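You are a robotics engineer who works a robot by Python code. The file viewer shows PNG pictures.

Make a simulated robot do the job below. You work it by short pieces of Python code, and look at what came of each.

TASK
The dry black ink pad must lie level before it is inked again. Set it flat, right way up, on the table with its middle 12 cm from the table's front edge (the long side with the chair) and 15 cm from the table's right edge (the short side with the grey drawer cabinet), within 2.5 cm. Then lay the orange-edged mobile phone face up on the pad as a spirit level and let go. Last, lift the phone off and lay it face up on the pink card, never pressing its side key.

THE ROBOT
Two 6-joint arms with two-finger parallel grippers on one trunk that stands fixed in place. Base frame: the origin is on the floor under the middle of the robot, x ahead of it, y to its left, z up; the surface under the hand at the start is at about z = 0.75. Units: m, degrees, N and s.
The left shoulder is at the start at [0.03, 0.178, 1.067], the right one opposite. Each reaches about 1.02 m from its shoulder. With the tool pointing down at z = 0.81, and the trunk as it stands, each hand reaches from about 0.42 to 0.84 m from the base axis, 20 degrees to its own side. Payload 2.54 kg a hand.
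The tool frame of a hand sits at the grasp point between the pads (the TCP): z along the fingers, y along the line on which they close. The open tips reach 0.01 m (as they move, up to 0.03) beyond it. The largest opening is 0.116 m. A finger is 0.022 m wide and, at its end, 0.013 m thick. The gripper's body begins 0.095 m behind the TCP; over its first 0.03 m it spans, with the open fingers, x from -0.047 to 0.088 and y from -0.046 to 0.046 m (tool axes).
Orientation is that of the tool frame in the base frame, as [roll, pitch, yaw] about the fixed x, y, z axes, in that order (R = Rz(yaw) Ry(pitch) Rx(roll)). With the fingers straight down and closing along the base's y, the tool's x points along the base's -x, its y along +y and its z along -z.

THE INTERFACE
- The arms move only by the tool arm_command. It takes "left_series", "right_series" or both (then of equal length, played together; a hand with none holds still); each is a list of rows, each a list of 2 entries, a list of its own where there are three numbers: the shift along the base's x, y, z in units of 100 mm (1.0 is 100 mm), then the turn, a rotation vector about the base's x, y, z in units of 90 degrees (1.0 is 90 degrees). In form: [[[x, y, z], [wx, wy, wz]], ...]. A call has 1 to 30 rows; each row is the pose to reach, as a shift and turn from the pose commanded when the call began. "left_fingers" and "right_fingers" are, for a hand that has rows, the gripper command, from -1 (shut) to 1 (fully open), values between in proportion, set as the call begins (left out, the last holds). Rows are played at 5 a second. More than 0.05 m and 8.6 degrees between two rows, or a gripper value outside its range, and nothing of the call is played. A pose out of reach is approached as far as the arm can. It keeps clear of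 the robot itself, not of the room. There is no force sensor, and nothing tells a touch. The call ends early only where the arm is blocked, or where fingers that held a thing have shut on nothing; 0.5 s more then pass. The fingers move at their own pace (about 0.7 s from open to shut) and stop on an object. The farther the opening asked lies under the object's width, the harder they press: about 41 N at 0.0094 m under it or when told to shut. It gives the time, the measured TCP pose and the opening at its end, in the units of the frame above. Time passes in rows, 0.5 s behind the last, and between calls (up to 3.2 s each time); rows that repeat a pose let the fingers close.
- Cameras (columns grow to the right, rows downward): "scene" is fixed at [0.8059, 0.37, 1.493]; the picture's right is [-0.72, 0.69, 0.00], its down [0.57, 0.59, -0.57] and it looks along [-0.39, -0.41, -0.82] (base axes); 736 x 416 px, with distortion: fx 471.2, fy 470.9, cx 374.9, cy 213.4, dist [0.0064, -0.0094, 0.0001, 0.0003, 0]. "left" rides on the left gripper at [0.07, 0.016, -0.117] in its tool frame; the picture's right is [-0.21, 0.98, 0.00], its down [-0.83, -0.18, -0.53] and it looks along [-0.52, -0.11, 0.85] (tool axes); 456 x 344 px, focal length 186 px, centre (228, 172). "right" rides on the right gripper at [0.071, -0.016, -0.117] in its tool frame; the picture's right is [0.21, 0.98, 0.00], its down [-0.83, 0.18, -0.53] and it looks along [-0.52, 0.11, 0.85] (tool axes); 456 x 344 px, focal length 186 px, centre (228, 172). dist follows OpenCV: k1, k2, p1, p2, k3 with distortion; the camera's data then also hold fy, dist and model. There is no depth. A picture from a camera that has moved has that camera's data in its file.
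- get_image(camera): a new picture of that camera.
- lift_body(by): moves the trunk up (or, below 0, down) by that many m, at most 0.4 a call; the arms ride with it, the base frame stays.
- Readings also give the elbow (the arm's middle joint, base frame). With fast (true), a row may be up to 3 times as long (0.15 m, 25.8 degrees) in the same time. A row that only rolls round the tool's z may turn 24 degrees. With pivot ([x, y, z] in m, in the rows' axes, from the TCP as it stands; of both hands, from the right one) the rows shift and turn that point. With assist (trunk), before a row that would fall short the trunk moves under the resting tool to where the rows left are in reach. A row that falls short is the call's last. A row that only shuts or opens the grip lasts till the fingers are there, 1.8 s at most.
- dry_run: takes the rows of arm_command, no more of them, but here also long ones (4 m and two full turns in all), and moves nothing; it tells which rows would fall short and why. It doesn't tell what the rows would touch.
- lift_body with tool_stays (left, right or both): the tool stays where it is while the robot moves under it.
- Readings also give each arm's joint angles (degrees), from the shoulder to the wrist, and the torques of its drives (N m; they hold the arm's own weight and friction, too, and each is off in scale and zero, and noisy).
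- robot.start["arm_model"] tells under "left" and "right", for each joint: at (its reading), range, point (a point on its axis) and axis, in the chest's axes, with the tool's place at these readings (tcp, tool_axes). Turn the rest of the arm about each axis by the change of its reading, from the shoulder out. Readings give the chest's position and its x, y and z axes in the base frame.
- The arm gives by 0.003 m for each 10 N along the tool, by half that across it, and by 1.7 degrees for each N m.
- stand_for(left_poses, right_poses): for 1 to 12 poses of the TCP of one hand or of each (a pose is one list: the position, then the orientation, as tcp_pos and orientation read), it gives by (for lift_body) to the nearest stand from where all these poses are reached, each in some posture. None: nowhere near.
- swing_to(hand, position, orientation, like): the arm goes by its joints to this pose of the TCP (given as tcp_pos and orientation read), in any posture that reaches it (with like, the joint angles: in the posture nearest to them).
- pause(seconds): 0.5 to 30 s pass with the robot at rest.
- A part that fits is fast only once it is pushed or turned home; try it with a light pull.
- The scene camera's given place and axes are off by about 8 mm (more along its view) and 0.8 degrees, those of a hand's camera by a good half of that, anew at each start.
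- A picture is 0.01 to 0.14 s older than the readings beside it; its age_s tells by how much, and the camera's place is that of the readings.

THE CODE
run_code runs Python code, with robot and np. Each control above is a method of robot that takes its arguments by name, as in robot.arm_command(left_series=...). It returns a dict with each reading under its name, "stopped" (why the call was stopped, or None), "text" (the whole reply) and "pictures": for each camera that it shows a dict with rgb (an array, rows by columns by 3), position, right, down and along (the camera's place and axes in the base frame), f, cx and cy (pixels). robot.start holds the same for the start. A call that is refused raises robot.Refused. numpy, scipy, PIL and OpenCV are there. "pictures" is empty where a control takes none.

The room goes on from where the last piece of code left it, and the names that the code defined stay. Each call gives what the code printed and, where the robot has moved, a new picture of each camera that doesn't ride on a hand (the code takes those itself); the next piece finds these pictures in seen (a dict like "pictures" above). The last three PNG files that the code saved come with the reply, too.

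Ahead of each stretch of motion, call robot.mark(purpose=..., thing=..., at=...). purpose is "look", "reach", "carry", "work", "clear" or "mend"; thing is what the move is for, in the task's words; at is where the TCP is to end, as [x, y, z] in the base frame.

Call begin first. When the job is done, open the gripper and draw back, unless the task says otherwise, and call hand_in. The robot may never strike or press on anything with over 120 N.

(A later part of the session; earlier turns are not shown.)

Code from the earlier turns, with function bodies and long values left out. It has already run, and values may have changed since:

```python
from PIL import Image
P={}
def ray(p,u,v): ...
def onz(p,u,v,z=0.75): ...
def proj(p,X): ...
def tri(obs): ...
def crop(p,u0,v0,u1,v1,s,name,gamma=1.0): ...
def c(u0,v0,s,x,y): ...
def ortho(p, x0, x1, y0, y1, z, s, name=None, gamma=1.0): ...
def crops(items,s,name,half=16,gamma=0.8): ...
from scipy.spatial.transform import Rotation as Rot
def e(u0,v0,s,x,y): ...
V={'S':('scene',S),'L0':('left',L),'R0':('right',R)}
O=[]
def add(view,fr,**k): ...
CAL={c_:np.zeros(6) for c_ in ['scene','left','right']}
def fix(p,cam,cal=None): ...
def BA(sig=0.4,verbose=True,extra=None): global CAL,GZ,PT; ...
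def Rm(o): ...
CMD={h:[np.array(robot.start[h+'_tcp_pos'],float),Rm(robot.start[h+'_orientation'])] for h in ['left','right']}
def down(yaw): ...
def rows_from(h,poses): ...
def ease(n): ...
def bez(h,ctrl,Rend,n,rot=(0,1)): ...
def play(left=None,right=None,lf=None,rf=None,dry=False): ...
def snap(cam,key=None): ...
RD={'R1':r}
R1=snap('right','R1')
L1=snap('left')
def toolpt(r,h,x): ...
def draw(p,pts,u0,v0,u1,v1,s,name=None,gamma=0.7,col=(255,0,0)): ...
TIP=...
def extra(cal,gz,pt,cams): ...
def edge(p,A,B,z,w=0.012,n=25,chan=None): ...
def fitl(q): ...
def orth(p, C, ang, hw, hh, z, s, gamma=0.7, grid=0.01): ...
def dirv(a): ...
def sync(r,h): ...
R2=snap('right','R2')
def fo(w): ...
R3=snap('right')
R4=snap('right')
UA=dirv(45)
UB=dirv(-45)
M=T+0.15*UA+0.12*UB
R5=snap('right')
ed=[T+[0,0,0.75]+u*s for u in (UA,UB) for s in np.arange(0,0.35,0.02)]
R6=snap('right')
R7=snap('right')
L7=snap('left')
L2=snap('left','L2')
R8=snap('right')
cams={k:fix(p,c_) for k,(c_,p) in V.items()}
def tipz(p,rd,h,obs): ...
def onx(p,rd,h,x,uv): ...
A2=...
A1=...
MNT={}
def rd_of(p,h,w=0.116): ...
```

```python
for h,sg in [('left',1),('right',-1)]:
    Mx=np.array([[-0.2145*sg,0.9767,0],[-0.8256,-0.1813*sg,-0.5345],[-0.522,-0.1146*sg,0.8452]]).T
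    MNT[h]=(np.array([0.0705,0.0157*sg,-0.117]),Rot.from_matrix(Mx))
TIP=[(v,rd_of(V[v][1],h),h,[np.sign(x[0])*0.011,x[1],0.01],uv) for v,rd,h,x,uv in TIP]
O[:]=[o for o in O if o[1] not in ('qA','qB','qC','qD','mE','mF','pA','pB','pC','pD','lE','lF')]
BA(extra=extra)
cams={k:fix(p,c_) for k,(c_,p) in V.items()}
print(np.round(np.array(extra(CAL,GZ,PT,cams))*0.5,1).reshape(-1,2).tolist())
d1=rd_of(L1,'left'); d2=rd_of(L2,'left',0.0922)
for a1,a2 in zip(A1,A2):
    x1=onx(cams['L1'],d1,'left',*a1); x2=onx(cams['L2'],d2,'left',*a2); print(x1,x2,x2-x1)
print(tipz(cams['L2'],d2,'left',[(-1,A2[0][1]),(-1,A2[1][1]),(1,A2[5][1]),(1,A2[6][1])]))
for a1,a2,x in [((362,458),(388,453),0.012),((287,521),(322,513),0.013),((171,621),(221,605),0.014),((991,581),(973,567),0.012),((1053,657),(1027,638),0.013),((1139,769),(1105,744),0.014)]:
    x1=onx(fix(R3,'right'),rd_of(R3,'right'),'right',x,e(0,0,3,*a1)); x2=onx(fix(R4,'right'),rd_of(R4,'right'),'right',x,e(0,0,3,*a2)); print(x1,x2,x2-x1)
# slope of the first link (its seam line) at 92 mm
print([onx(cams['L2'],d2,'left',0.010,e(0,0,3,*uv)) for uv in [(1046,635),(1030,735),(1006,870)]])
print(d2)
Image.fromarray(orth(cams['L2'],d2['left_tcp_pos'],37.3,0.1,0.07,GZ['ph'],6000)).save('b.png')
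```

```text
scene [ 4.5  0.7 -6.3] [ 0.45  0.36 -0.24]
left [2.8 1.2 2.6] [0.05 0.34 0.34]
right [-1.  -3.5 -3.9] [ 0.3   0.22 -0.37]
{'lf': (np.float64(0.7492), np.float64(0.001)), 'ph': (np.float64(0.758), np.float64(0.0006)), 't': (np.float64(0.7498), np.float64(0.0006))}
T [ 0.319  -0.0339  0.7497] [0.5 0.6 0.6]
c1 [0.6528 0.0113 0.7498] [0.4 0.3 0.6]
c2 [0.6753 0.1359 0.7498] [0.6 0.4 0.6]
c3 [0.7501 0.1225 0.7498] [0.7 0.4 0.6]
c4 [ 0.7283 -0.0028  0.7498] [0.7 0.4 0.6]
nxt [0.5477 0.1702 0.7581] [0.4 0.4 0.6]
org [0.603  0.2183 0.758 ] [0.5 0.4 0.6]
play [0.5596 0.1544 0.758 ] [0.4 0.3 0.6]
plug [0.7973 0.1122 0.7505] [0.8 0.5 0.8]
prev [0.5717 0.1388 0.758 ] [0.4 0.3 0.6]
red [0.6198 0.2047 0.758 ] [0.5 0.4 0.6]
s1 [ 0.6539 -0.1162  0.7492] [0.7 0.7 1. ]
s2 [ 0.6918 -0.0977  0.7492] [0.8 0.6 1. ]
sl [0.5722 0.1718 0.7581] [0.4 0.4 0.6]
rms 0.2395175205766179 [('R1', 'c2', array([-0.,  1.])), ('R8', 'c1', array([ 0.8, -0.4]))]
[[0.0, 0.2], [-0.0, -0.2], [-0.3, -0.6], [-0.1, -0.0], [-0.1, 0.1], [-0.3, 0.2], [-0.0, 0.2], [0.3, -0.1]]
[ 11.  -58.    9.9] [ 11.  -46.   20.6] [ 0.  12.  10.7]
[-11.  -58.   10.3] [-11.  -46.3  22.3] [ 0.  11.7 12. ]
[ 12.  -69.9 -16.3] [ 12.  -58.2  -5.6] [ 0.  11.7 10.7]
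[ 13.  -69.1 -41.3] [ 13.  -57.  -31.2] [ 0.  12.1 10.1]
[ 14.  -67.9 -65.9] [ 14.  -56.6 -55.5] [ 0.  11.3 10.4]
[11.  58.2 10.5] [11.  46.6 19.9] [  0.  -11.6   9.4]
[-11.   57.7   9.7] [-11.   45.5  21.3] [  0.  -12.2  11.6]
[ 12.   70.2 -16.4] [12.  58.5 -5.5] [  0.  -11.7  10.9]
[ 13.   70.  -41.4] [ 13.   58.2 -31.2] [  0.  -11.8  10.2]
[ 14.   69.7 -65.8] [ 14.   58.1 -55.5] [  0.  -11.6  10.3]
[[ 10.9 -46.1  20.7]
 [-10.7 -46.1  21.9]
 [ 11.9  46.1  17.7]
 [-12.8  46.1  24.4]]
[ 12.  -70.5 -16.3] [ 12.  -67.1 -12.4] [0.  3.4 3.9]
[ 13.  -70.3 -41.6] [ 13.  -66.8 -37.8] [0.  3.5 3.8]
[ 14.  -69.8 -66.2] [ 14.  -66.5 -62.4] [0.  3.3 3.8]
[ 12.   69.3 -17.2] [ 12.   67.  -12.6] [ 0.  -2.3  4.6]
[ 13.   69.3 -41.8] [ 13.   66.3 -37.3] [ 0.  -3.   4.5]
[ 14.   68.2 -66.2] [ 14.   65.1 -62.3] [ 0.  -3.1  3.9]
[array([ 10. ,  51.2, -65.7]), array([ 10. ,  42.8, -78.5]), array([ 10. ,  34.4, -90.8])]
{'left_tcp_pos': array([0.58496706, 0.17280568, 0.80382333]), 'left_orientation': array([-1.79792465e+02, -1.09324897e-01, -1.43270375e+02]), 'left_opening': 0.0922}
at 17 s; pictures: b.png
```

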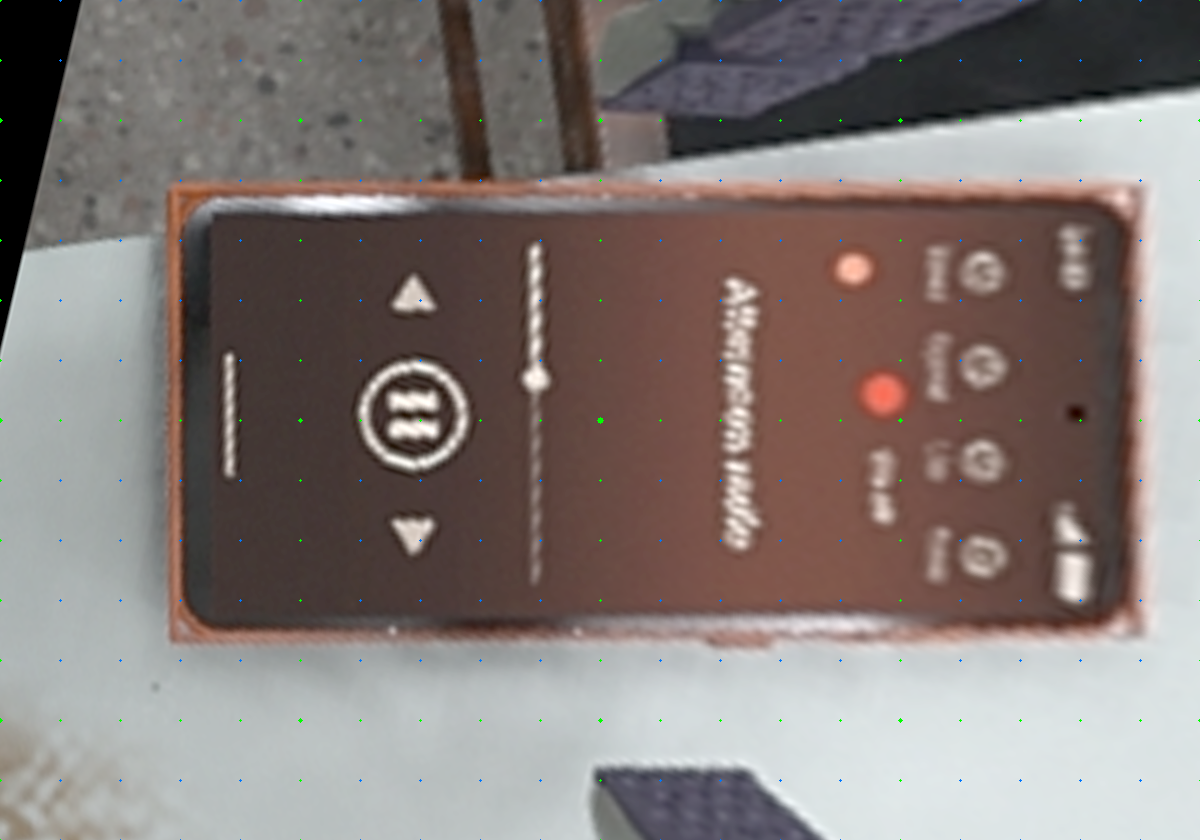

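```python
CMD['left'][0]=np.array([0.5852,0.1728,0.8034])
gp=d2['left_tcp_pos']-0.002*dirv(37.3)+0.0013*dirv(127.3); gp[2]=0.7768
Rp=Rot.from_euler('z',0.7,degrees=True)*CMD['left'][1]
robot.mark(purpose='reach',thing='orange-edged mobile phone',at=list(map(float,gp)))
r=play(left=[([gp[0],gp[1],z],Rp) for z in (0.797,0.787,0.780,0.7768)]); RD['L3']=r
L3=snap('left'); Lf=fix(L3,'left'); d3=rd_of(L3,'left'); print(d3)
draw(Lf,ed+[PT[k] for k in ['c1','c2','c3','c4','play','prev','red','nxt','org','sl','plug']],0,0,456,344,3,'a.png')
Image.fromarray(orth(Lf,d3['left_tcp_pos'],37.3,0.1,0.07,GZ['ph'],6000)).save('b.png')
```

```text
left [0.5822, 0.1731, 0.7768] [-179.8, -0.2, -142.2] 0.0922 cmd [0.5826 0.1726 0.7768] 
  q [-0.4, 49.3, 0.0, 146.3, 0.2, 89.8, 38.2] tau [0.3, -22.92, -0.21, -8.05, 0.1, 0.11, 0.04]
stopped None t 18.5
{'left_tcp_pos': array([0.58287715, 0.17335119, 0.77712319]), 'left_orientation': array([-1.79906534e+02, -1.65026436e-01, -1.42196354e+02]), 'left_opening': 0.116}
at 18 s; pictures: scene, a.png, b.png
```

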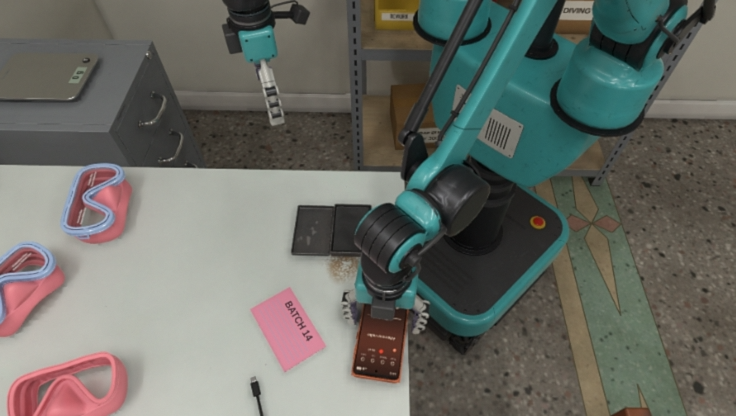

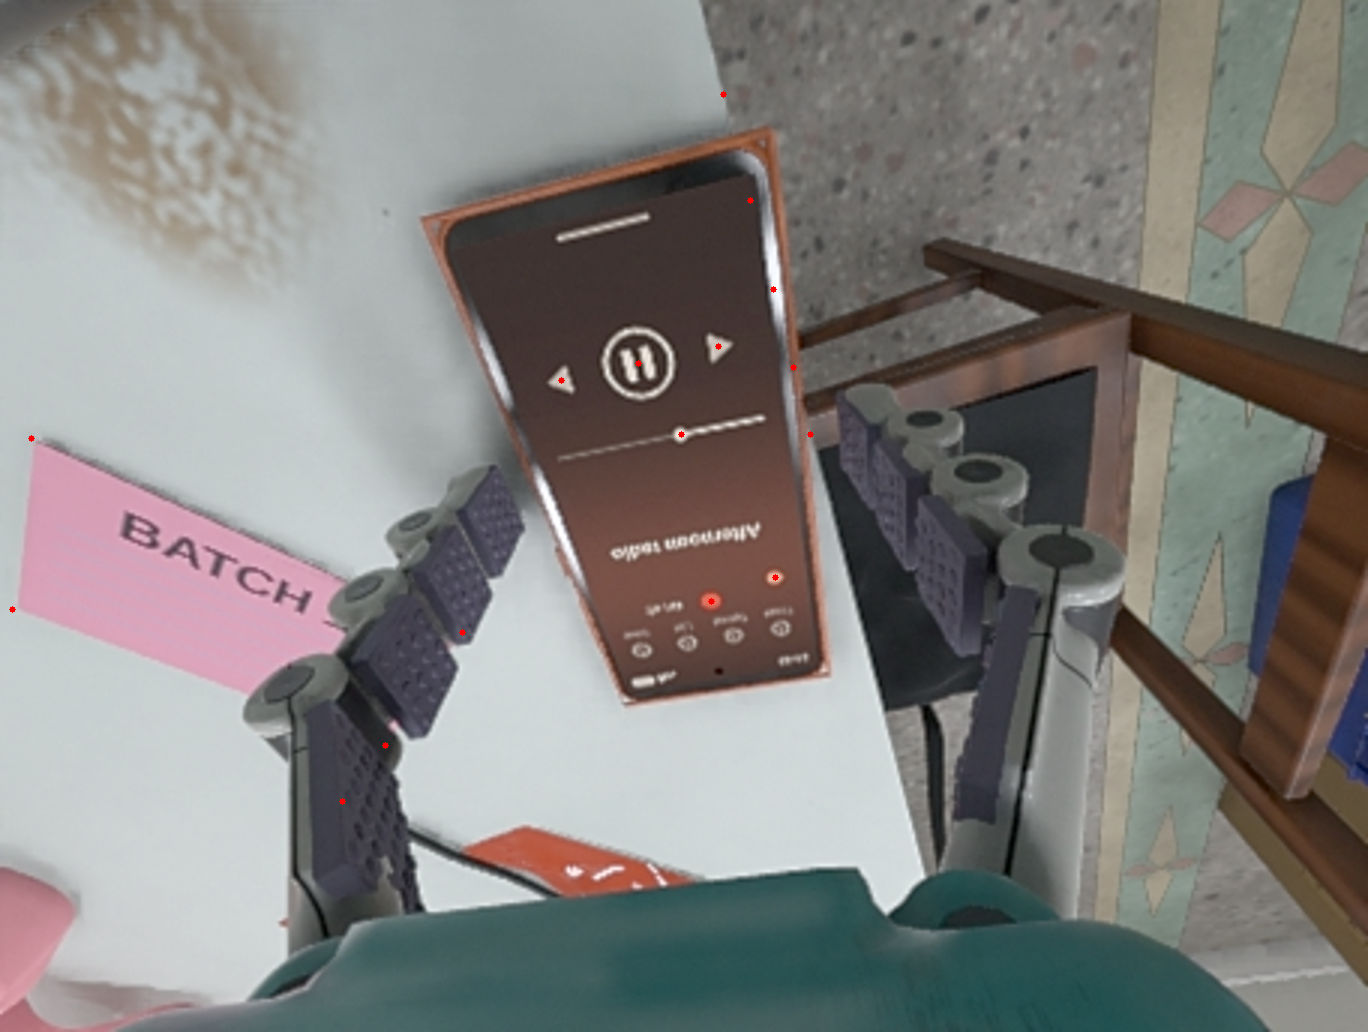

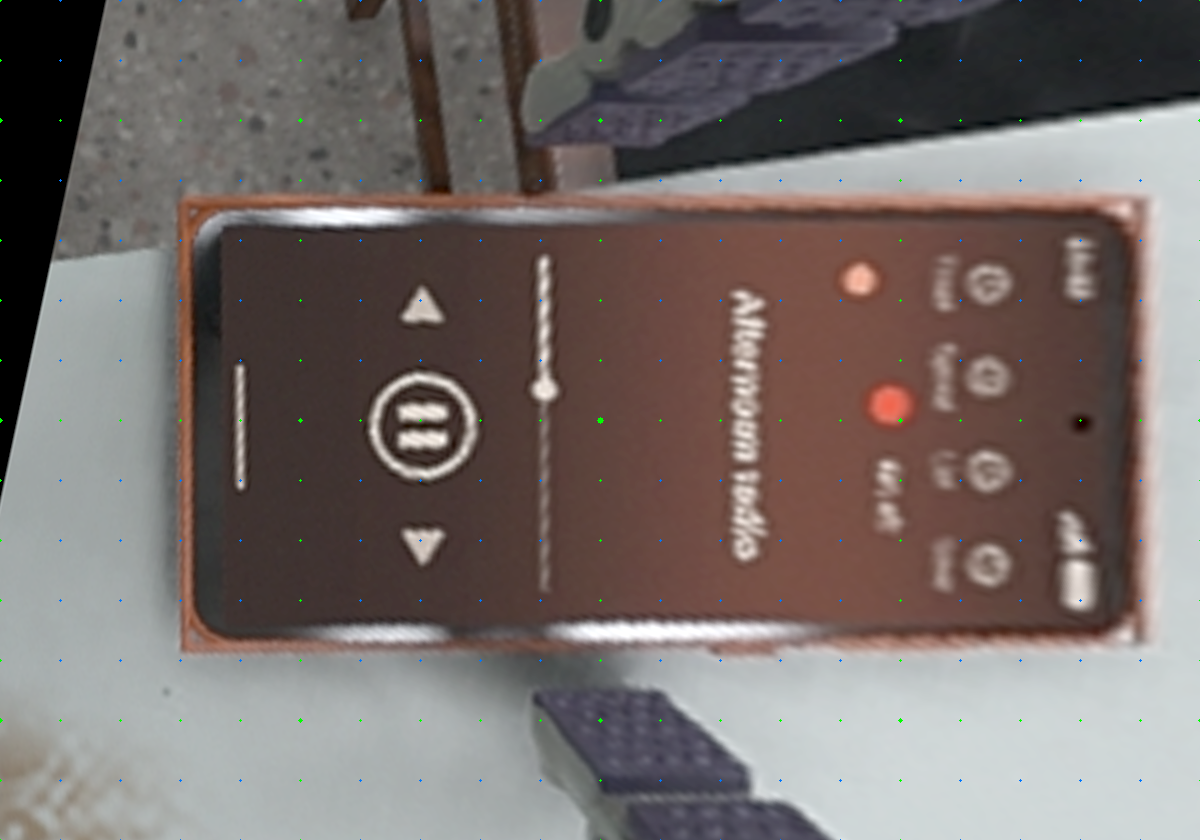

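```python
r=play(left=[tuple(CMD['left'])],lf=fo(0.067)); RD['L4']=r
L4=snap('left'); Lf=fix(L4,'left'); d4=rd_of(L4,'left'); print(d4)
draw(Lf,[PT[k] for k in ['c1','c4','play','prev','red','nxt','org','sl']],0,0,456,344,3,'a.png')
Image.fromarray(orth(Lf,d4['left_tcp_pos'],37.3,0.1,0.07,GZ['ph'],6000)).save('b.png')
R9=snap('right')
Image.fromarray(orth(fix(R9,'right'),M,45,0.1,0.1,0.764,4000)).save('c.png')
```

```text
left [0.5825, 0.1723, 0.7776] [179.9, 0.3, -142.2] 0.0776 cmd [0.5826 0.1726 0.7768] 
  q [-0.7, 49.1, 0.0, 146.4, -0.1, 89.6, 38.4] tau [0.93, -23.95, -0.31, -8.56, -0.01, 0.11, 0.04]
stopped None t 19.0
{'left_tcp_pos': array([0.58256979, 0.17111466, 0.77685644]), 'left_orientation': array([ 179.98983826,    0.29072017, -142.17348637]), 'left_opening': 0.116}
at 19 s; pictures: scene, a.png, b.png, c.png
```

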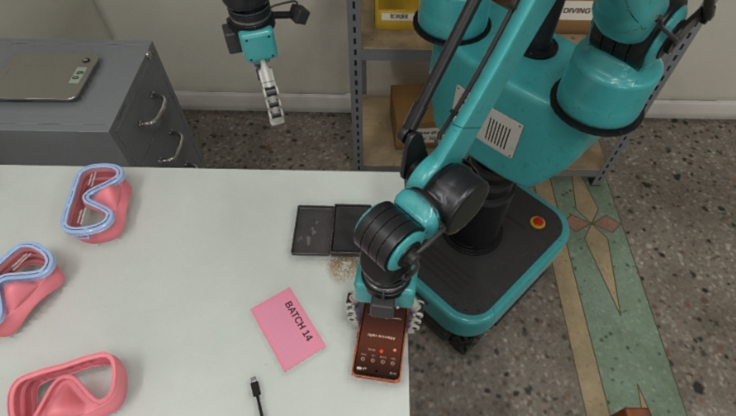

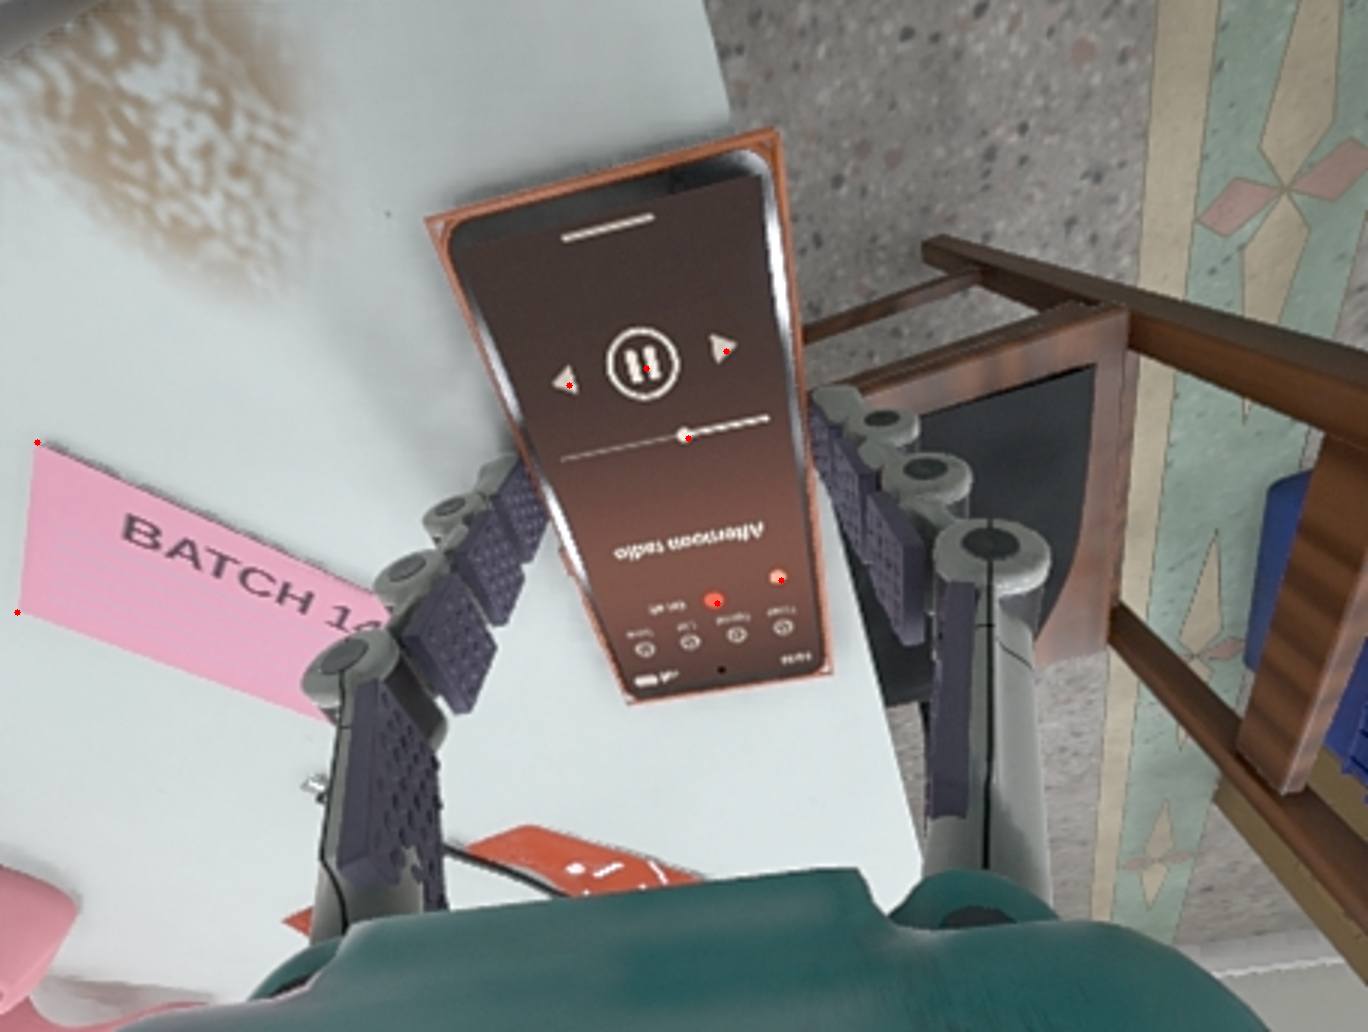

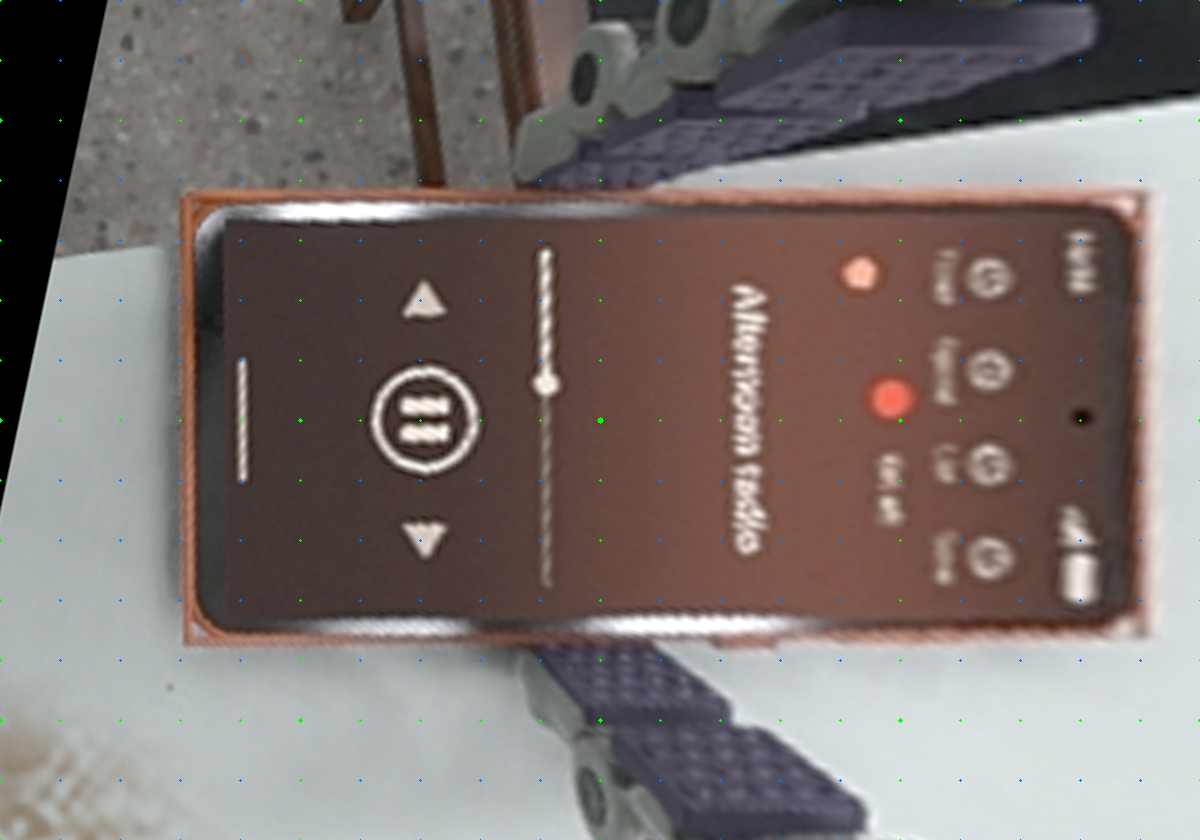

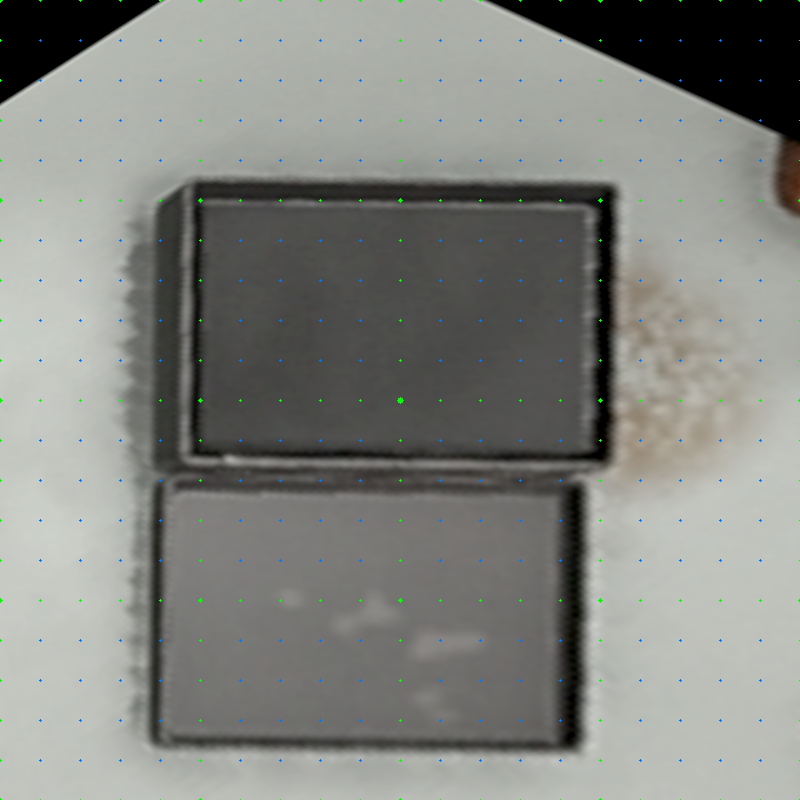

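```python
tray=M-0.0185*UB
tg=tray-0.011*UA+0.002*UB; tg[2]=0.7912
robot.mark(purpose='carry',thing='orange-edged mobile phone',at=list(map(float,tg)))
p0=CMD['left'][0]; Rt=Rot.from_euler('z',7.2,degrees=True)*CMD['left'][1]
path=bez('left',[p0+[0,0,0.075],tg+[0,0,0.055],tg+[0,0,0.011]],Rt,13,rot=(0.1,0.9))
print(np.round([p for p,_ in path],3))
r=play(left=path); RD['L5']=r
L5=snap('left'); Lf=fix(L5,'left'); d5=rd_of(L5,'left'); print(d5)
draw(Lf,ed+[PT[k] for k in ['c1','c4']],0,0,456,344,3,'a.png')
R10=snap('right'); crop(R10,256,0,456,200,5,'b.png',0.7)
```

```text
[[ 0.582  0.172  0.781]
 [ 0.581  0.17   0.792]
 [ 0.577  0.161  0.806]
 [ 0.569  0.145  0.818]
 [ 0.558  0.124  0.827]
 [ 0.546  0.1    0.832]
 [ 0.534  0.075  0.834]
 [ 0.522  0.051  0.834]
 [ 0.51   0.029  0.83 ]
 [ 0.501  0.01   0.824]
 [ 0.494 -0.003  0.815]
 [ 0.491 -0.009  0.806]
 [ 0.491 -0.01   0.802]]
left [0.4907, -0.0082, 0.8033] [-179.8, 0.1, -135.1] 0.0776 cmd [ 0.4912 -0.0096  0.8022] 
  q [-22.2, 40.7, 0.0, 150.2, 0.0, 89.5, 67.2] tau [0.37, -20.64, -0.07, -7.66, 0.15, 0.05, 0.04]
stopped None t 22.1
{'left_tcp_pos': array([ 0.49041866, -0.00948149,  0.80291507]), 'left_orientation': array([-1.79750873e+02,  3.71208549e-02, -1.34929835e+02]), 'left_opening': 0.116}
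at 22 s; pictures: scene, a.png, b.png
```

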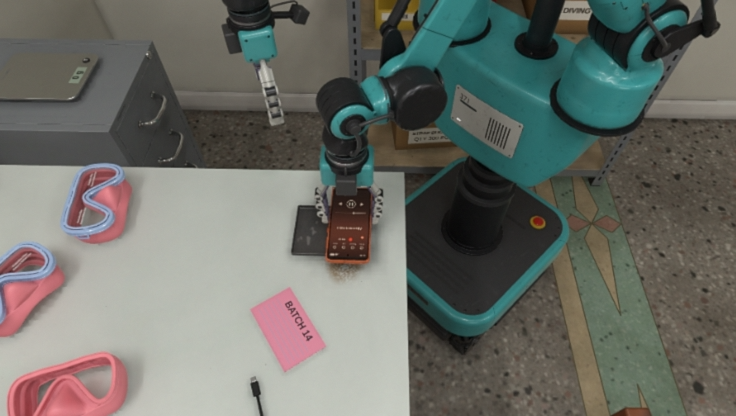

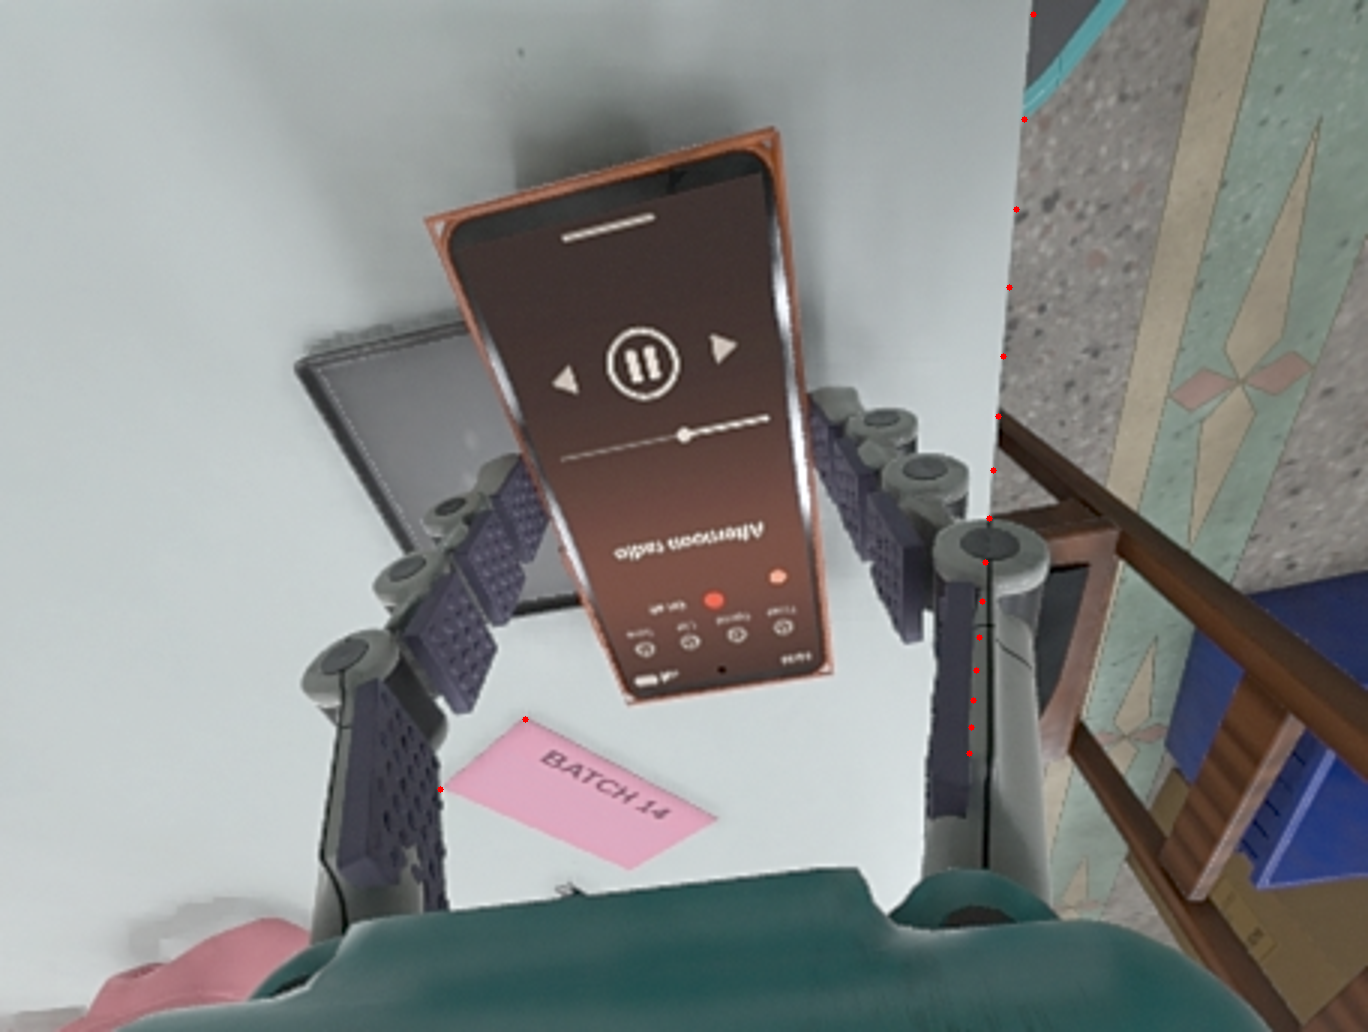

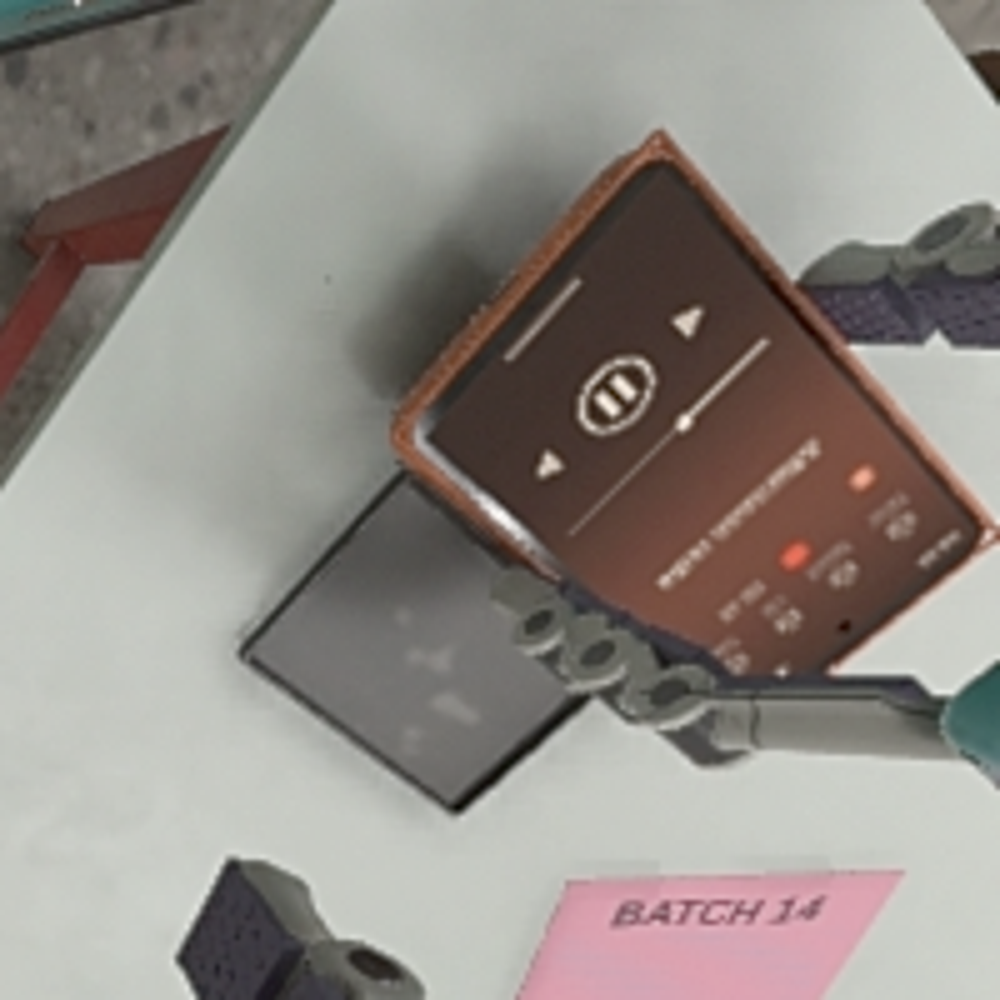

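```python
r=play(left=[([tg[0],tg[1],z],Rt) for z in (0.7975,0.7935,0.7915,0.7908)]); RD['L6']=r
L6=snap('left'); Lf=fix(L6,'left'); d6=rd_of(L6,'left'); print(d6)
draw(Lf,ed+[PT[k] for k in ['c1','c4']],0,0,456,344,3,'a.png')
R11=snap('right'); crop(R11,256,0,456,200,5,'b.png',0.7)
```

```text
left [0.4907, -0.0096, 0.7936] [180.0, 0.3, -134.9] 0.0776 cmd [ 0.4912 -0.0096  0.7908] 
  q [-22.3, 42.3, 0.0, 151.4, -0.2, 89.7, 67.3] tau [0.05, -19.07, -0.51, -7.42, 0.53, -0.4, 0.07]
stopped None t 23.3
{'left_tcp_pos': array([ 0.49043181, -0.01025952,  0.79407611]), 'left_orientation': array([-1.79916169e+02,  1.24128908e-01, -1.34969142e+02]), 'left_opening': 0.116}
at 23 s; pictures: scene, a.png, b.png
```

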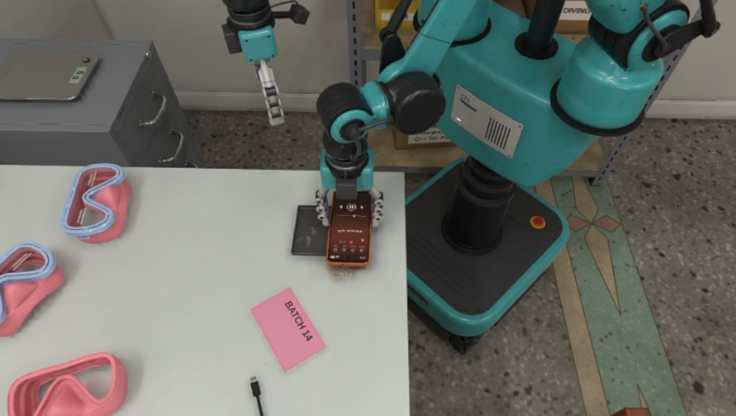

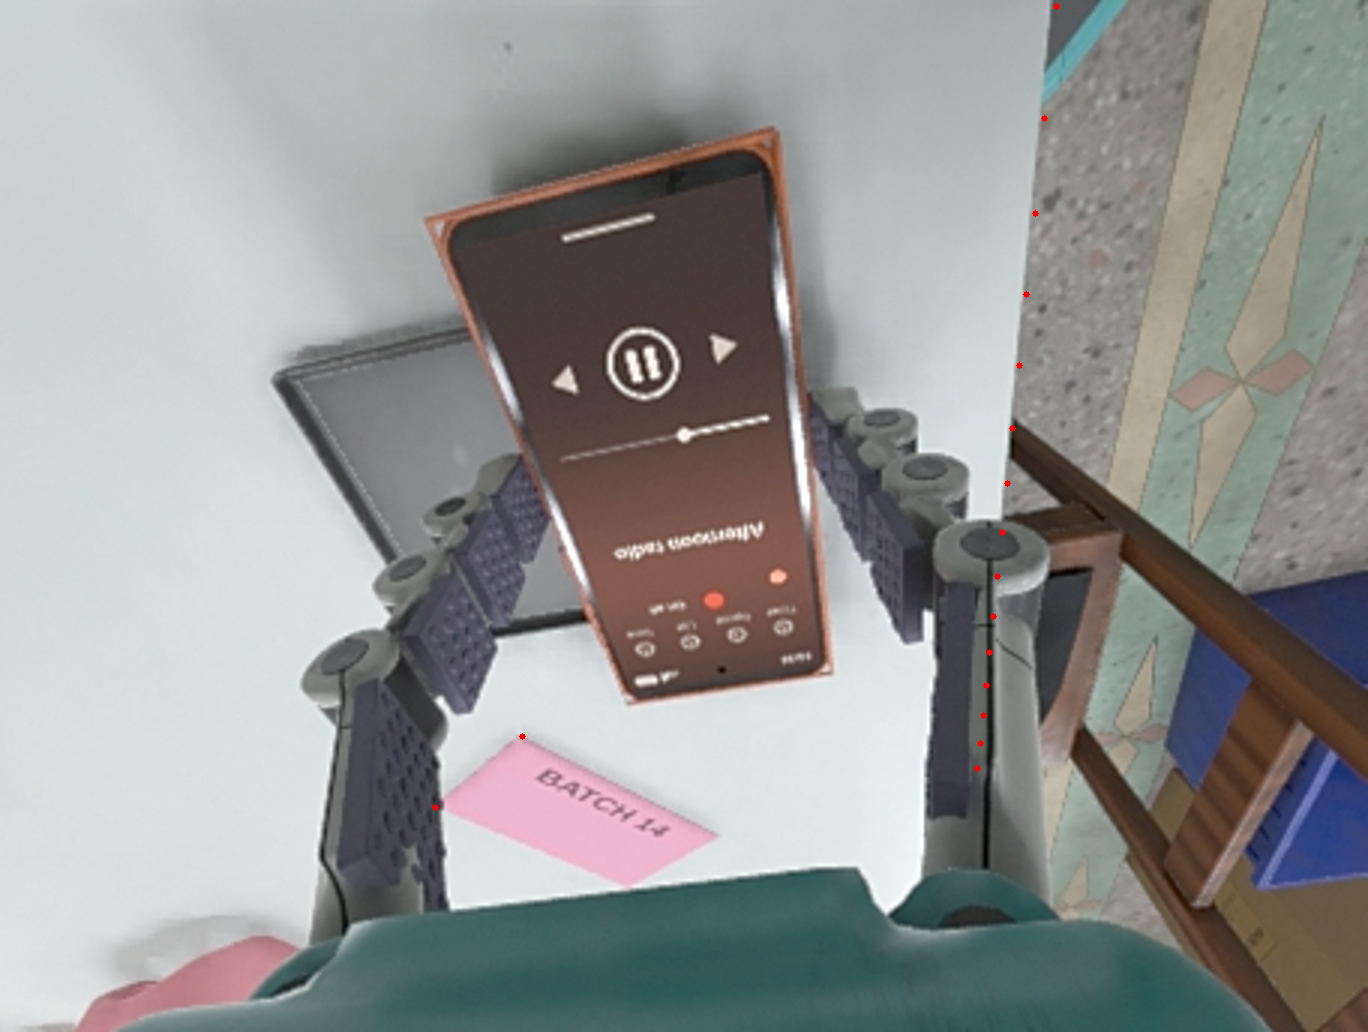

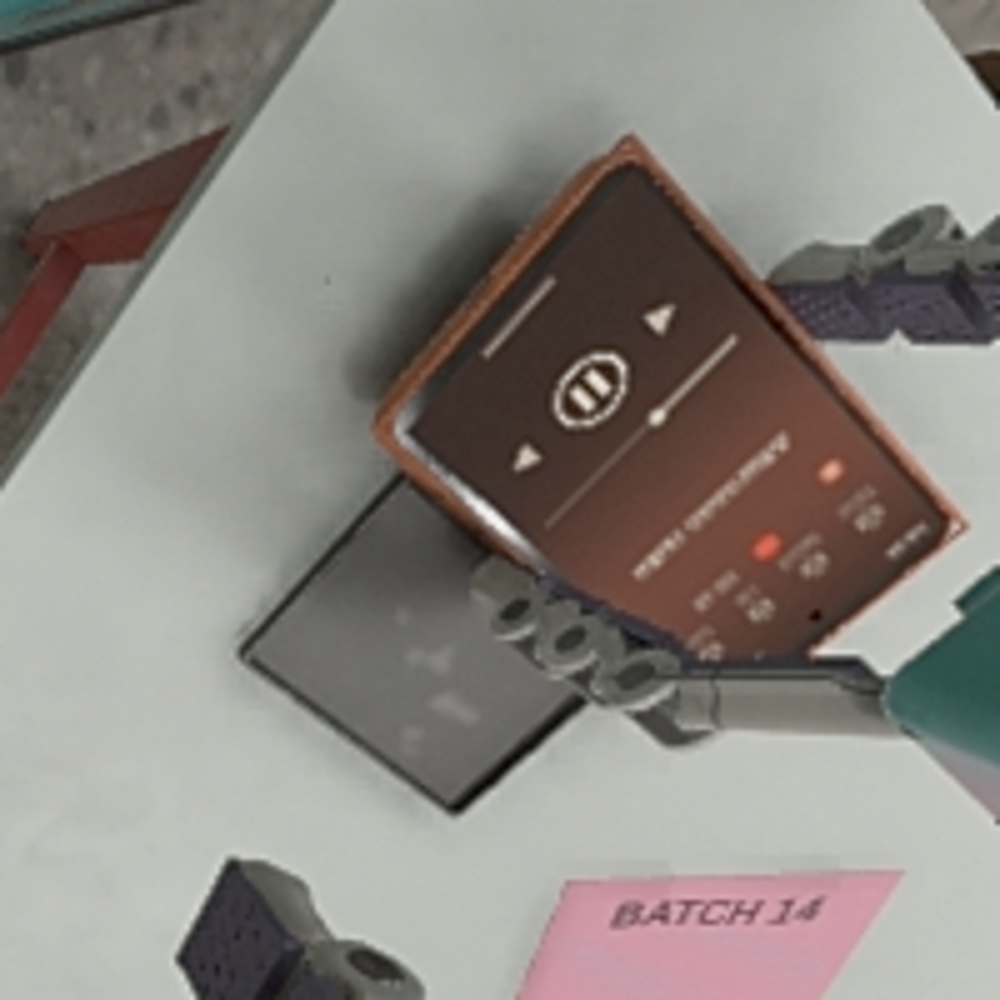

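```python
robot.mark(purpose='clear',thing='orange-edged mobile phone',at=[float(tg[0]),float(tg[1]),0.7935])
r=play(left=[([tg[0],tg[1],z],Rt) for z in (0.7915,0.7928,0.7935)],lf=1.0)
r=robot.pause(seconds=2.0); print(r['left_tcp_pos'],r['left_opening'],r['time_s'])
L8=snap('left'); Lf=fix(L8,'left'); d8=rd_of(L8,'left'); print(d8)
draw(Lf,[PT[k] for k in ['c1','c2','c4']],0,0,456,344,3,'a.png')
R12=snap('right'); crop(R12,256,0,456,200,5,'b.png',0.7)
Image.fromarray(orth(Lf,d8['left_tcp_pos'],45,0.1,0.07,0.7748,6000)).save('c.png')
```

```text
left [0.4912, -0.0099, 0.794] [180.0, 0.2, -134.9] 0.1159 cmd [ 0.4912 -0.0096  0.7935] 
  q [-22.3, 42.2, 0.0, 151.3, -0.3, 89.8, 67.3] tau [0.64, -20.8, 0.25, -7.57, 0.12, 0.09, -0.05]
stopped None t 24.6
[0.4912, -0.0097, 0.7941] 0.1159 26.6
{'left_tcp_pos': array([ 0.49076722, -0.00931625,  0.793543  ]), 'left_orientation': array([ 179.92141161,    0.29491525, -135.00415458]), 'left_opening': 0.116}
at 27 s; pictures: scene, a.png, b.png, c.png
```

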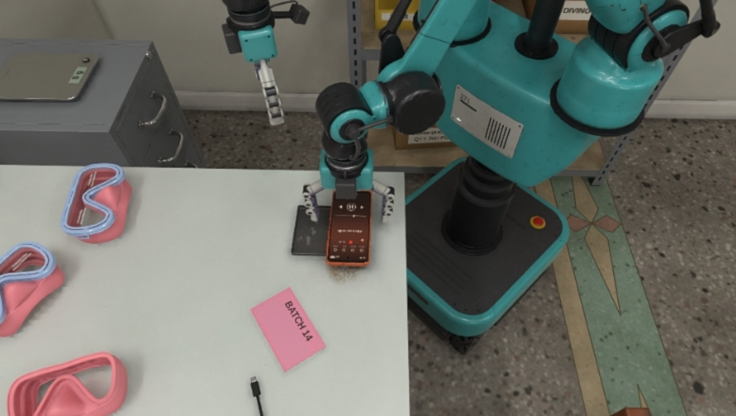

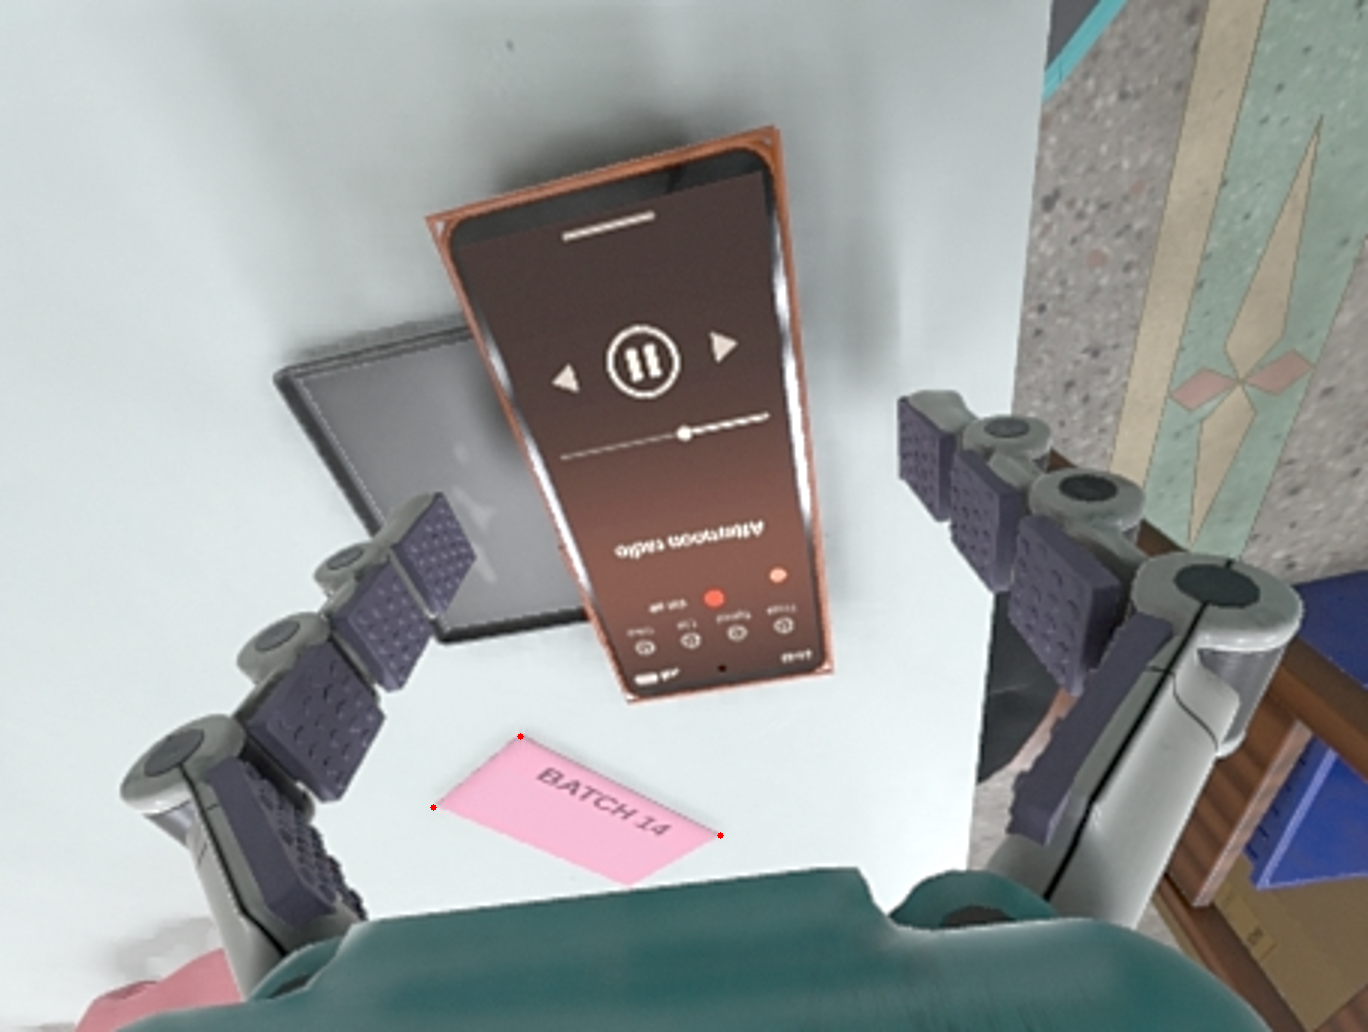

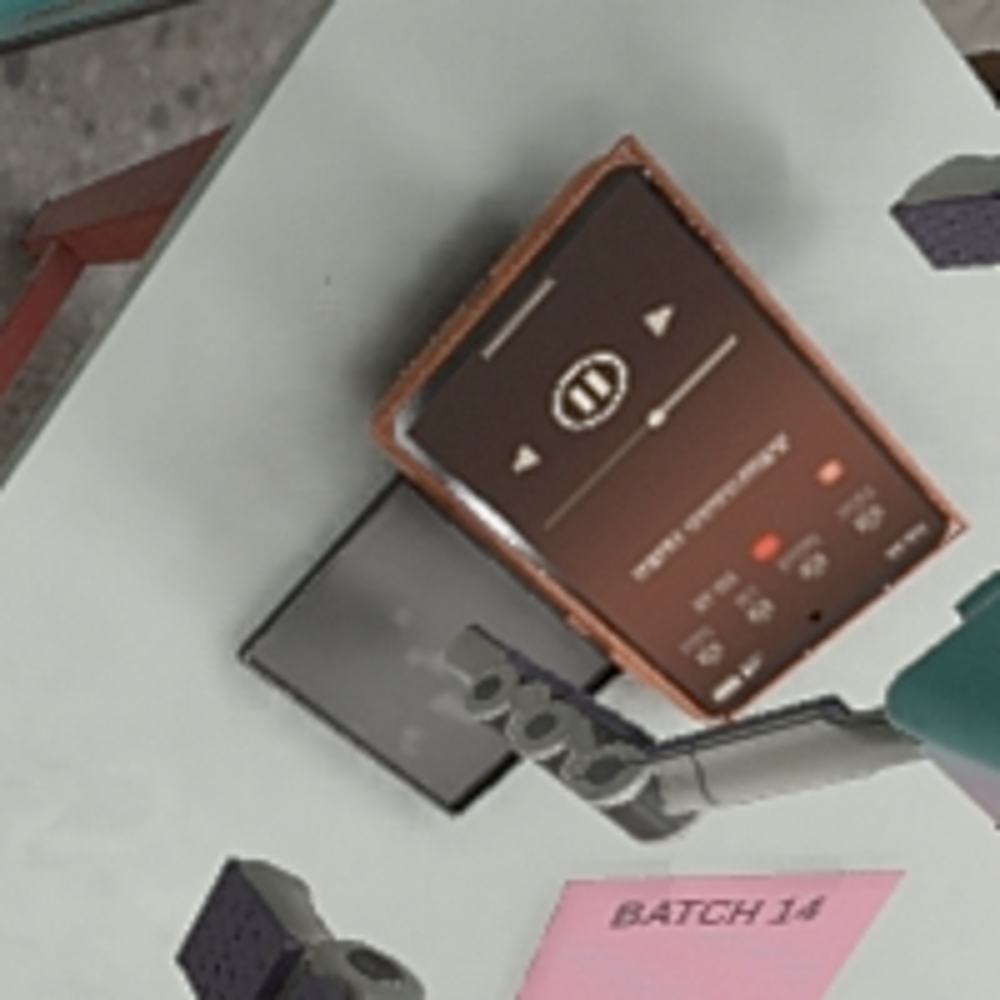

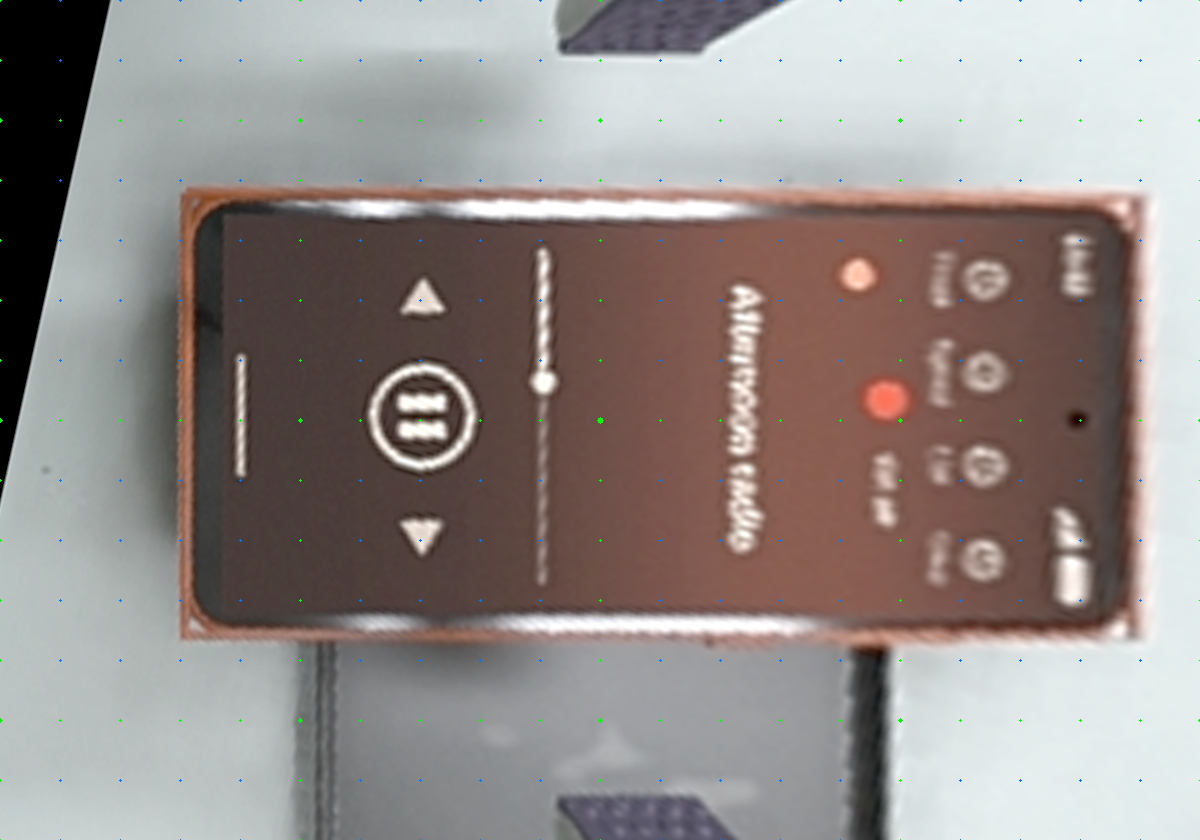

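```python
robot.mark(purpose='reach',thing='orange-edged mobile phone',at=[float(tg[0]),float(tg[1]),0.7935])
r=play(left=[tuple(CMD['left'])],lf=fo(0.067))
L9=snap('left'); Lf=fix(L9,'left'); d9=rd_of(L9,'left'); print(d9)
draw(Lf,[PT[k] for k in ['c1','c2','c4']],0,0,456,344,3,'a.png')
R13=snap('right'); crop(R13,256,0,456,200,5,'b.png',0.7)
cc=np.mean([PT[k] for k in ['c1','c2','c3','c4']],0); dd=PT['c2']+PT['c3']-PT['c1']-PT['c4']; ca=np.degrees(np.arctan2(dd[1],dd[0])); print(cc,ca)
tc=cc-0.0105*dirv(ca); tc[2]=0.7775
p0=CMD['left'][0]; Rc=Rot.from_euler('z',ca-44.8,degrees=True)*CMD['left'][1]
path=bez('left',[p0+[0,0,0.055],tc+[0,0,0.065],tc+[0,0,0.008]],Rc,14,rot=(0.1,0.92))
path+=[(tc+[0,0,dz],Rc) for dz in (0.004,0.0015,0.0)]
print(np.round([p for p,_ in path],3))
_=play(left=path,dry=True)
```

```text
left [0.4898, -0.0097, 0.7948] [179.8, 0.3, -135.0] 0.0772 cmd [ 0.4912 -0.0096  0.7935] 
  q [-22.3, 42.2, 0.0, 151.0, -0.3, 89.9, 67.3] tau [0.21, -19.61, -0.24, -6.84, -0.15, 0.36, 0.04]
stopped None t 27.6
{'left_tcp_pos': array([ 0.49105999, -0.00924719,  0.79446762]), 'left_orientation': array([ 1.79726525e+02,  1.14585880e-01, -1.35053869e+02]), 'left_opening': 0.116}
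[0.70160228 0.06672897 0.74978979] 79.96471543948957
[[ 0.491 -0.009  0.797]
 [ 0.496 -0.008  0.806]
 [ 0.507 -0.005  0.816]
 [ 0.525  0.001  0.824]
 [ 0.547  0.008  0.829]
 [ 0.571  0.016  0.831]
 [ 0.597  0.024  0.831]
 [ 0.622  0.032  0.829]
 [ 0.646  0.039  0.825]
 [ 0.668  0.046  0.818]
 [ 0.685  0.052  0.809]
 [ 0.696  0.055  0.799]
 [ 0.699  0.056  0.789]
 [ 0.7    0.056  0.786]
 [ 0.7    0.056  0.782]
 [ 0.7    0.056  0.779]
 [ 0.7    0.056  0.778]]
every row is in reach
at 28 s; pictures: scene, a.png, b.png
```

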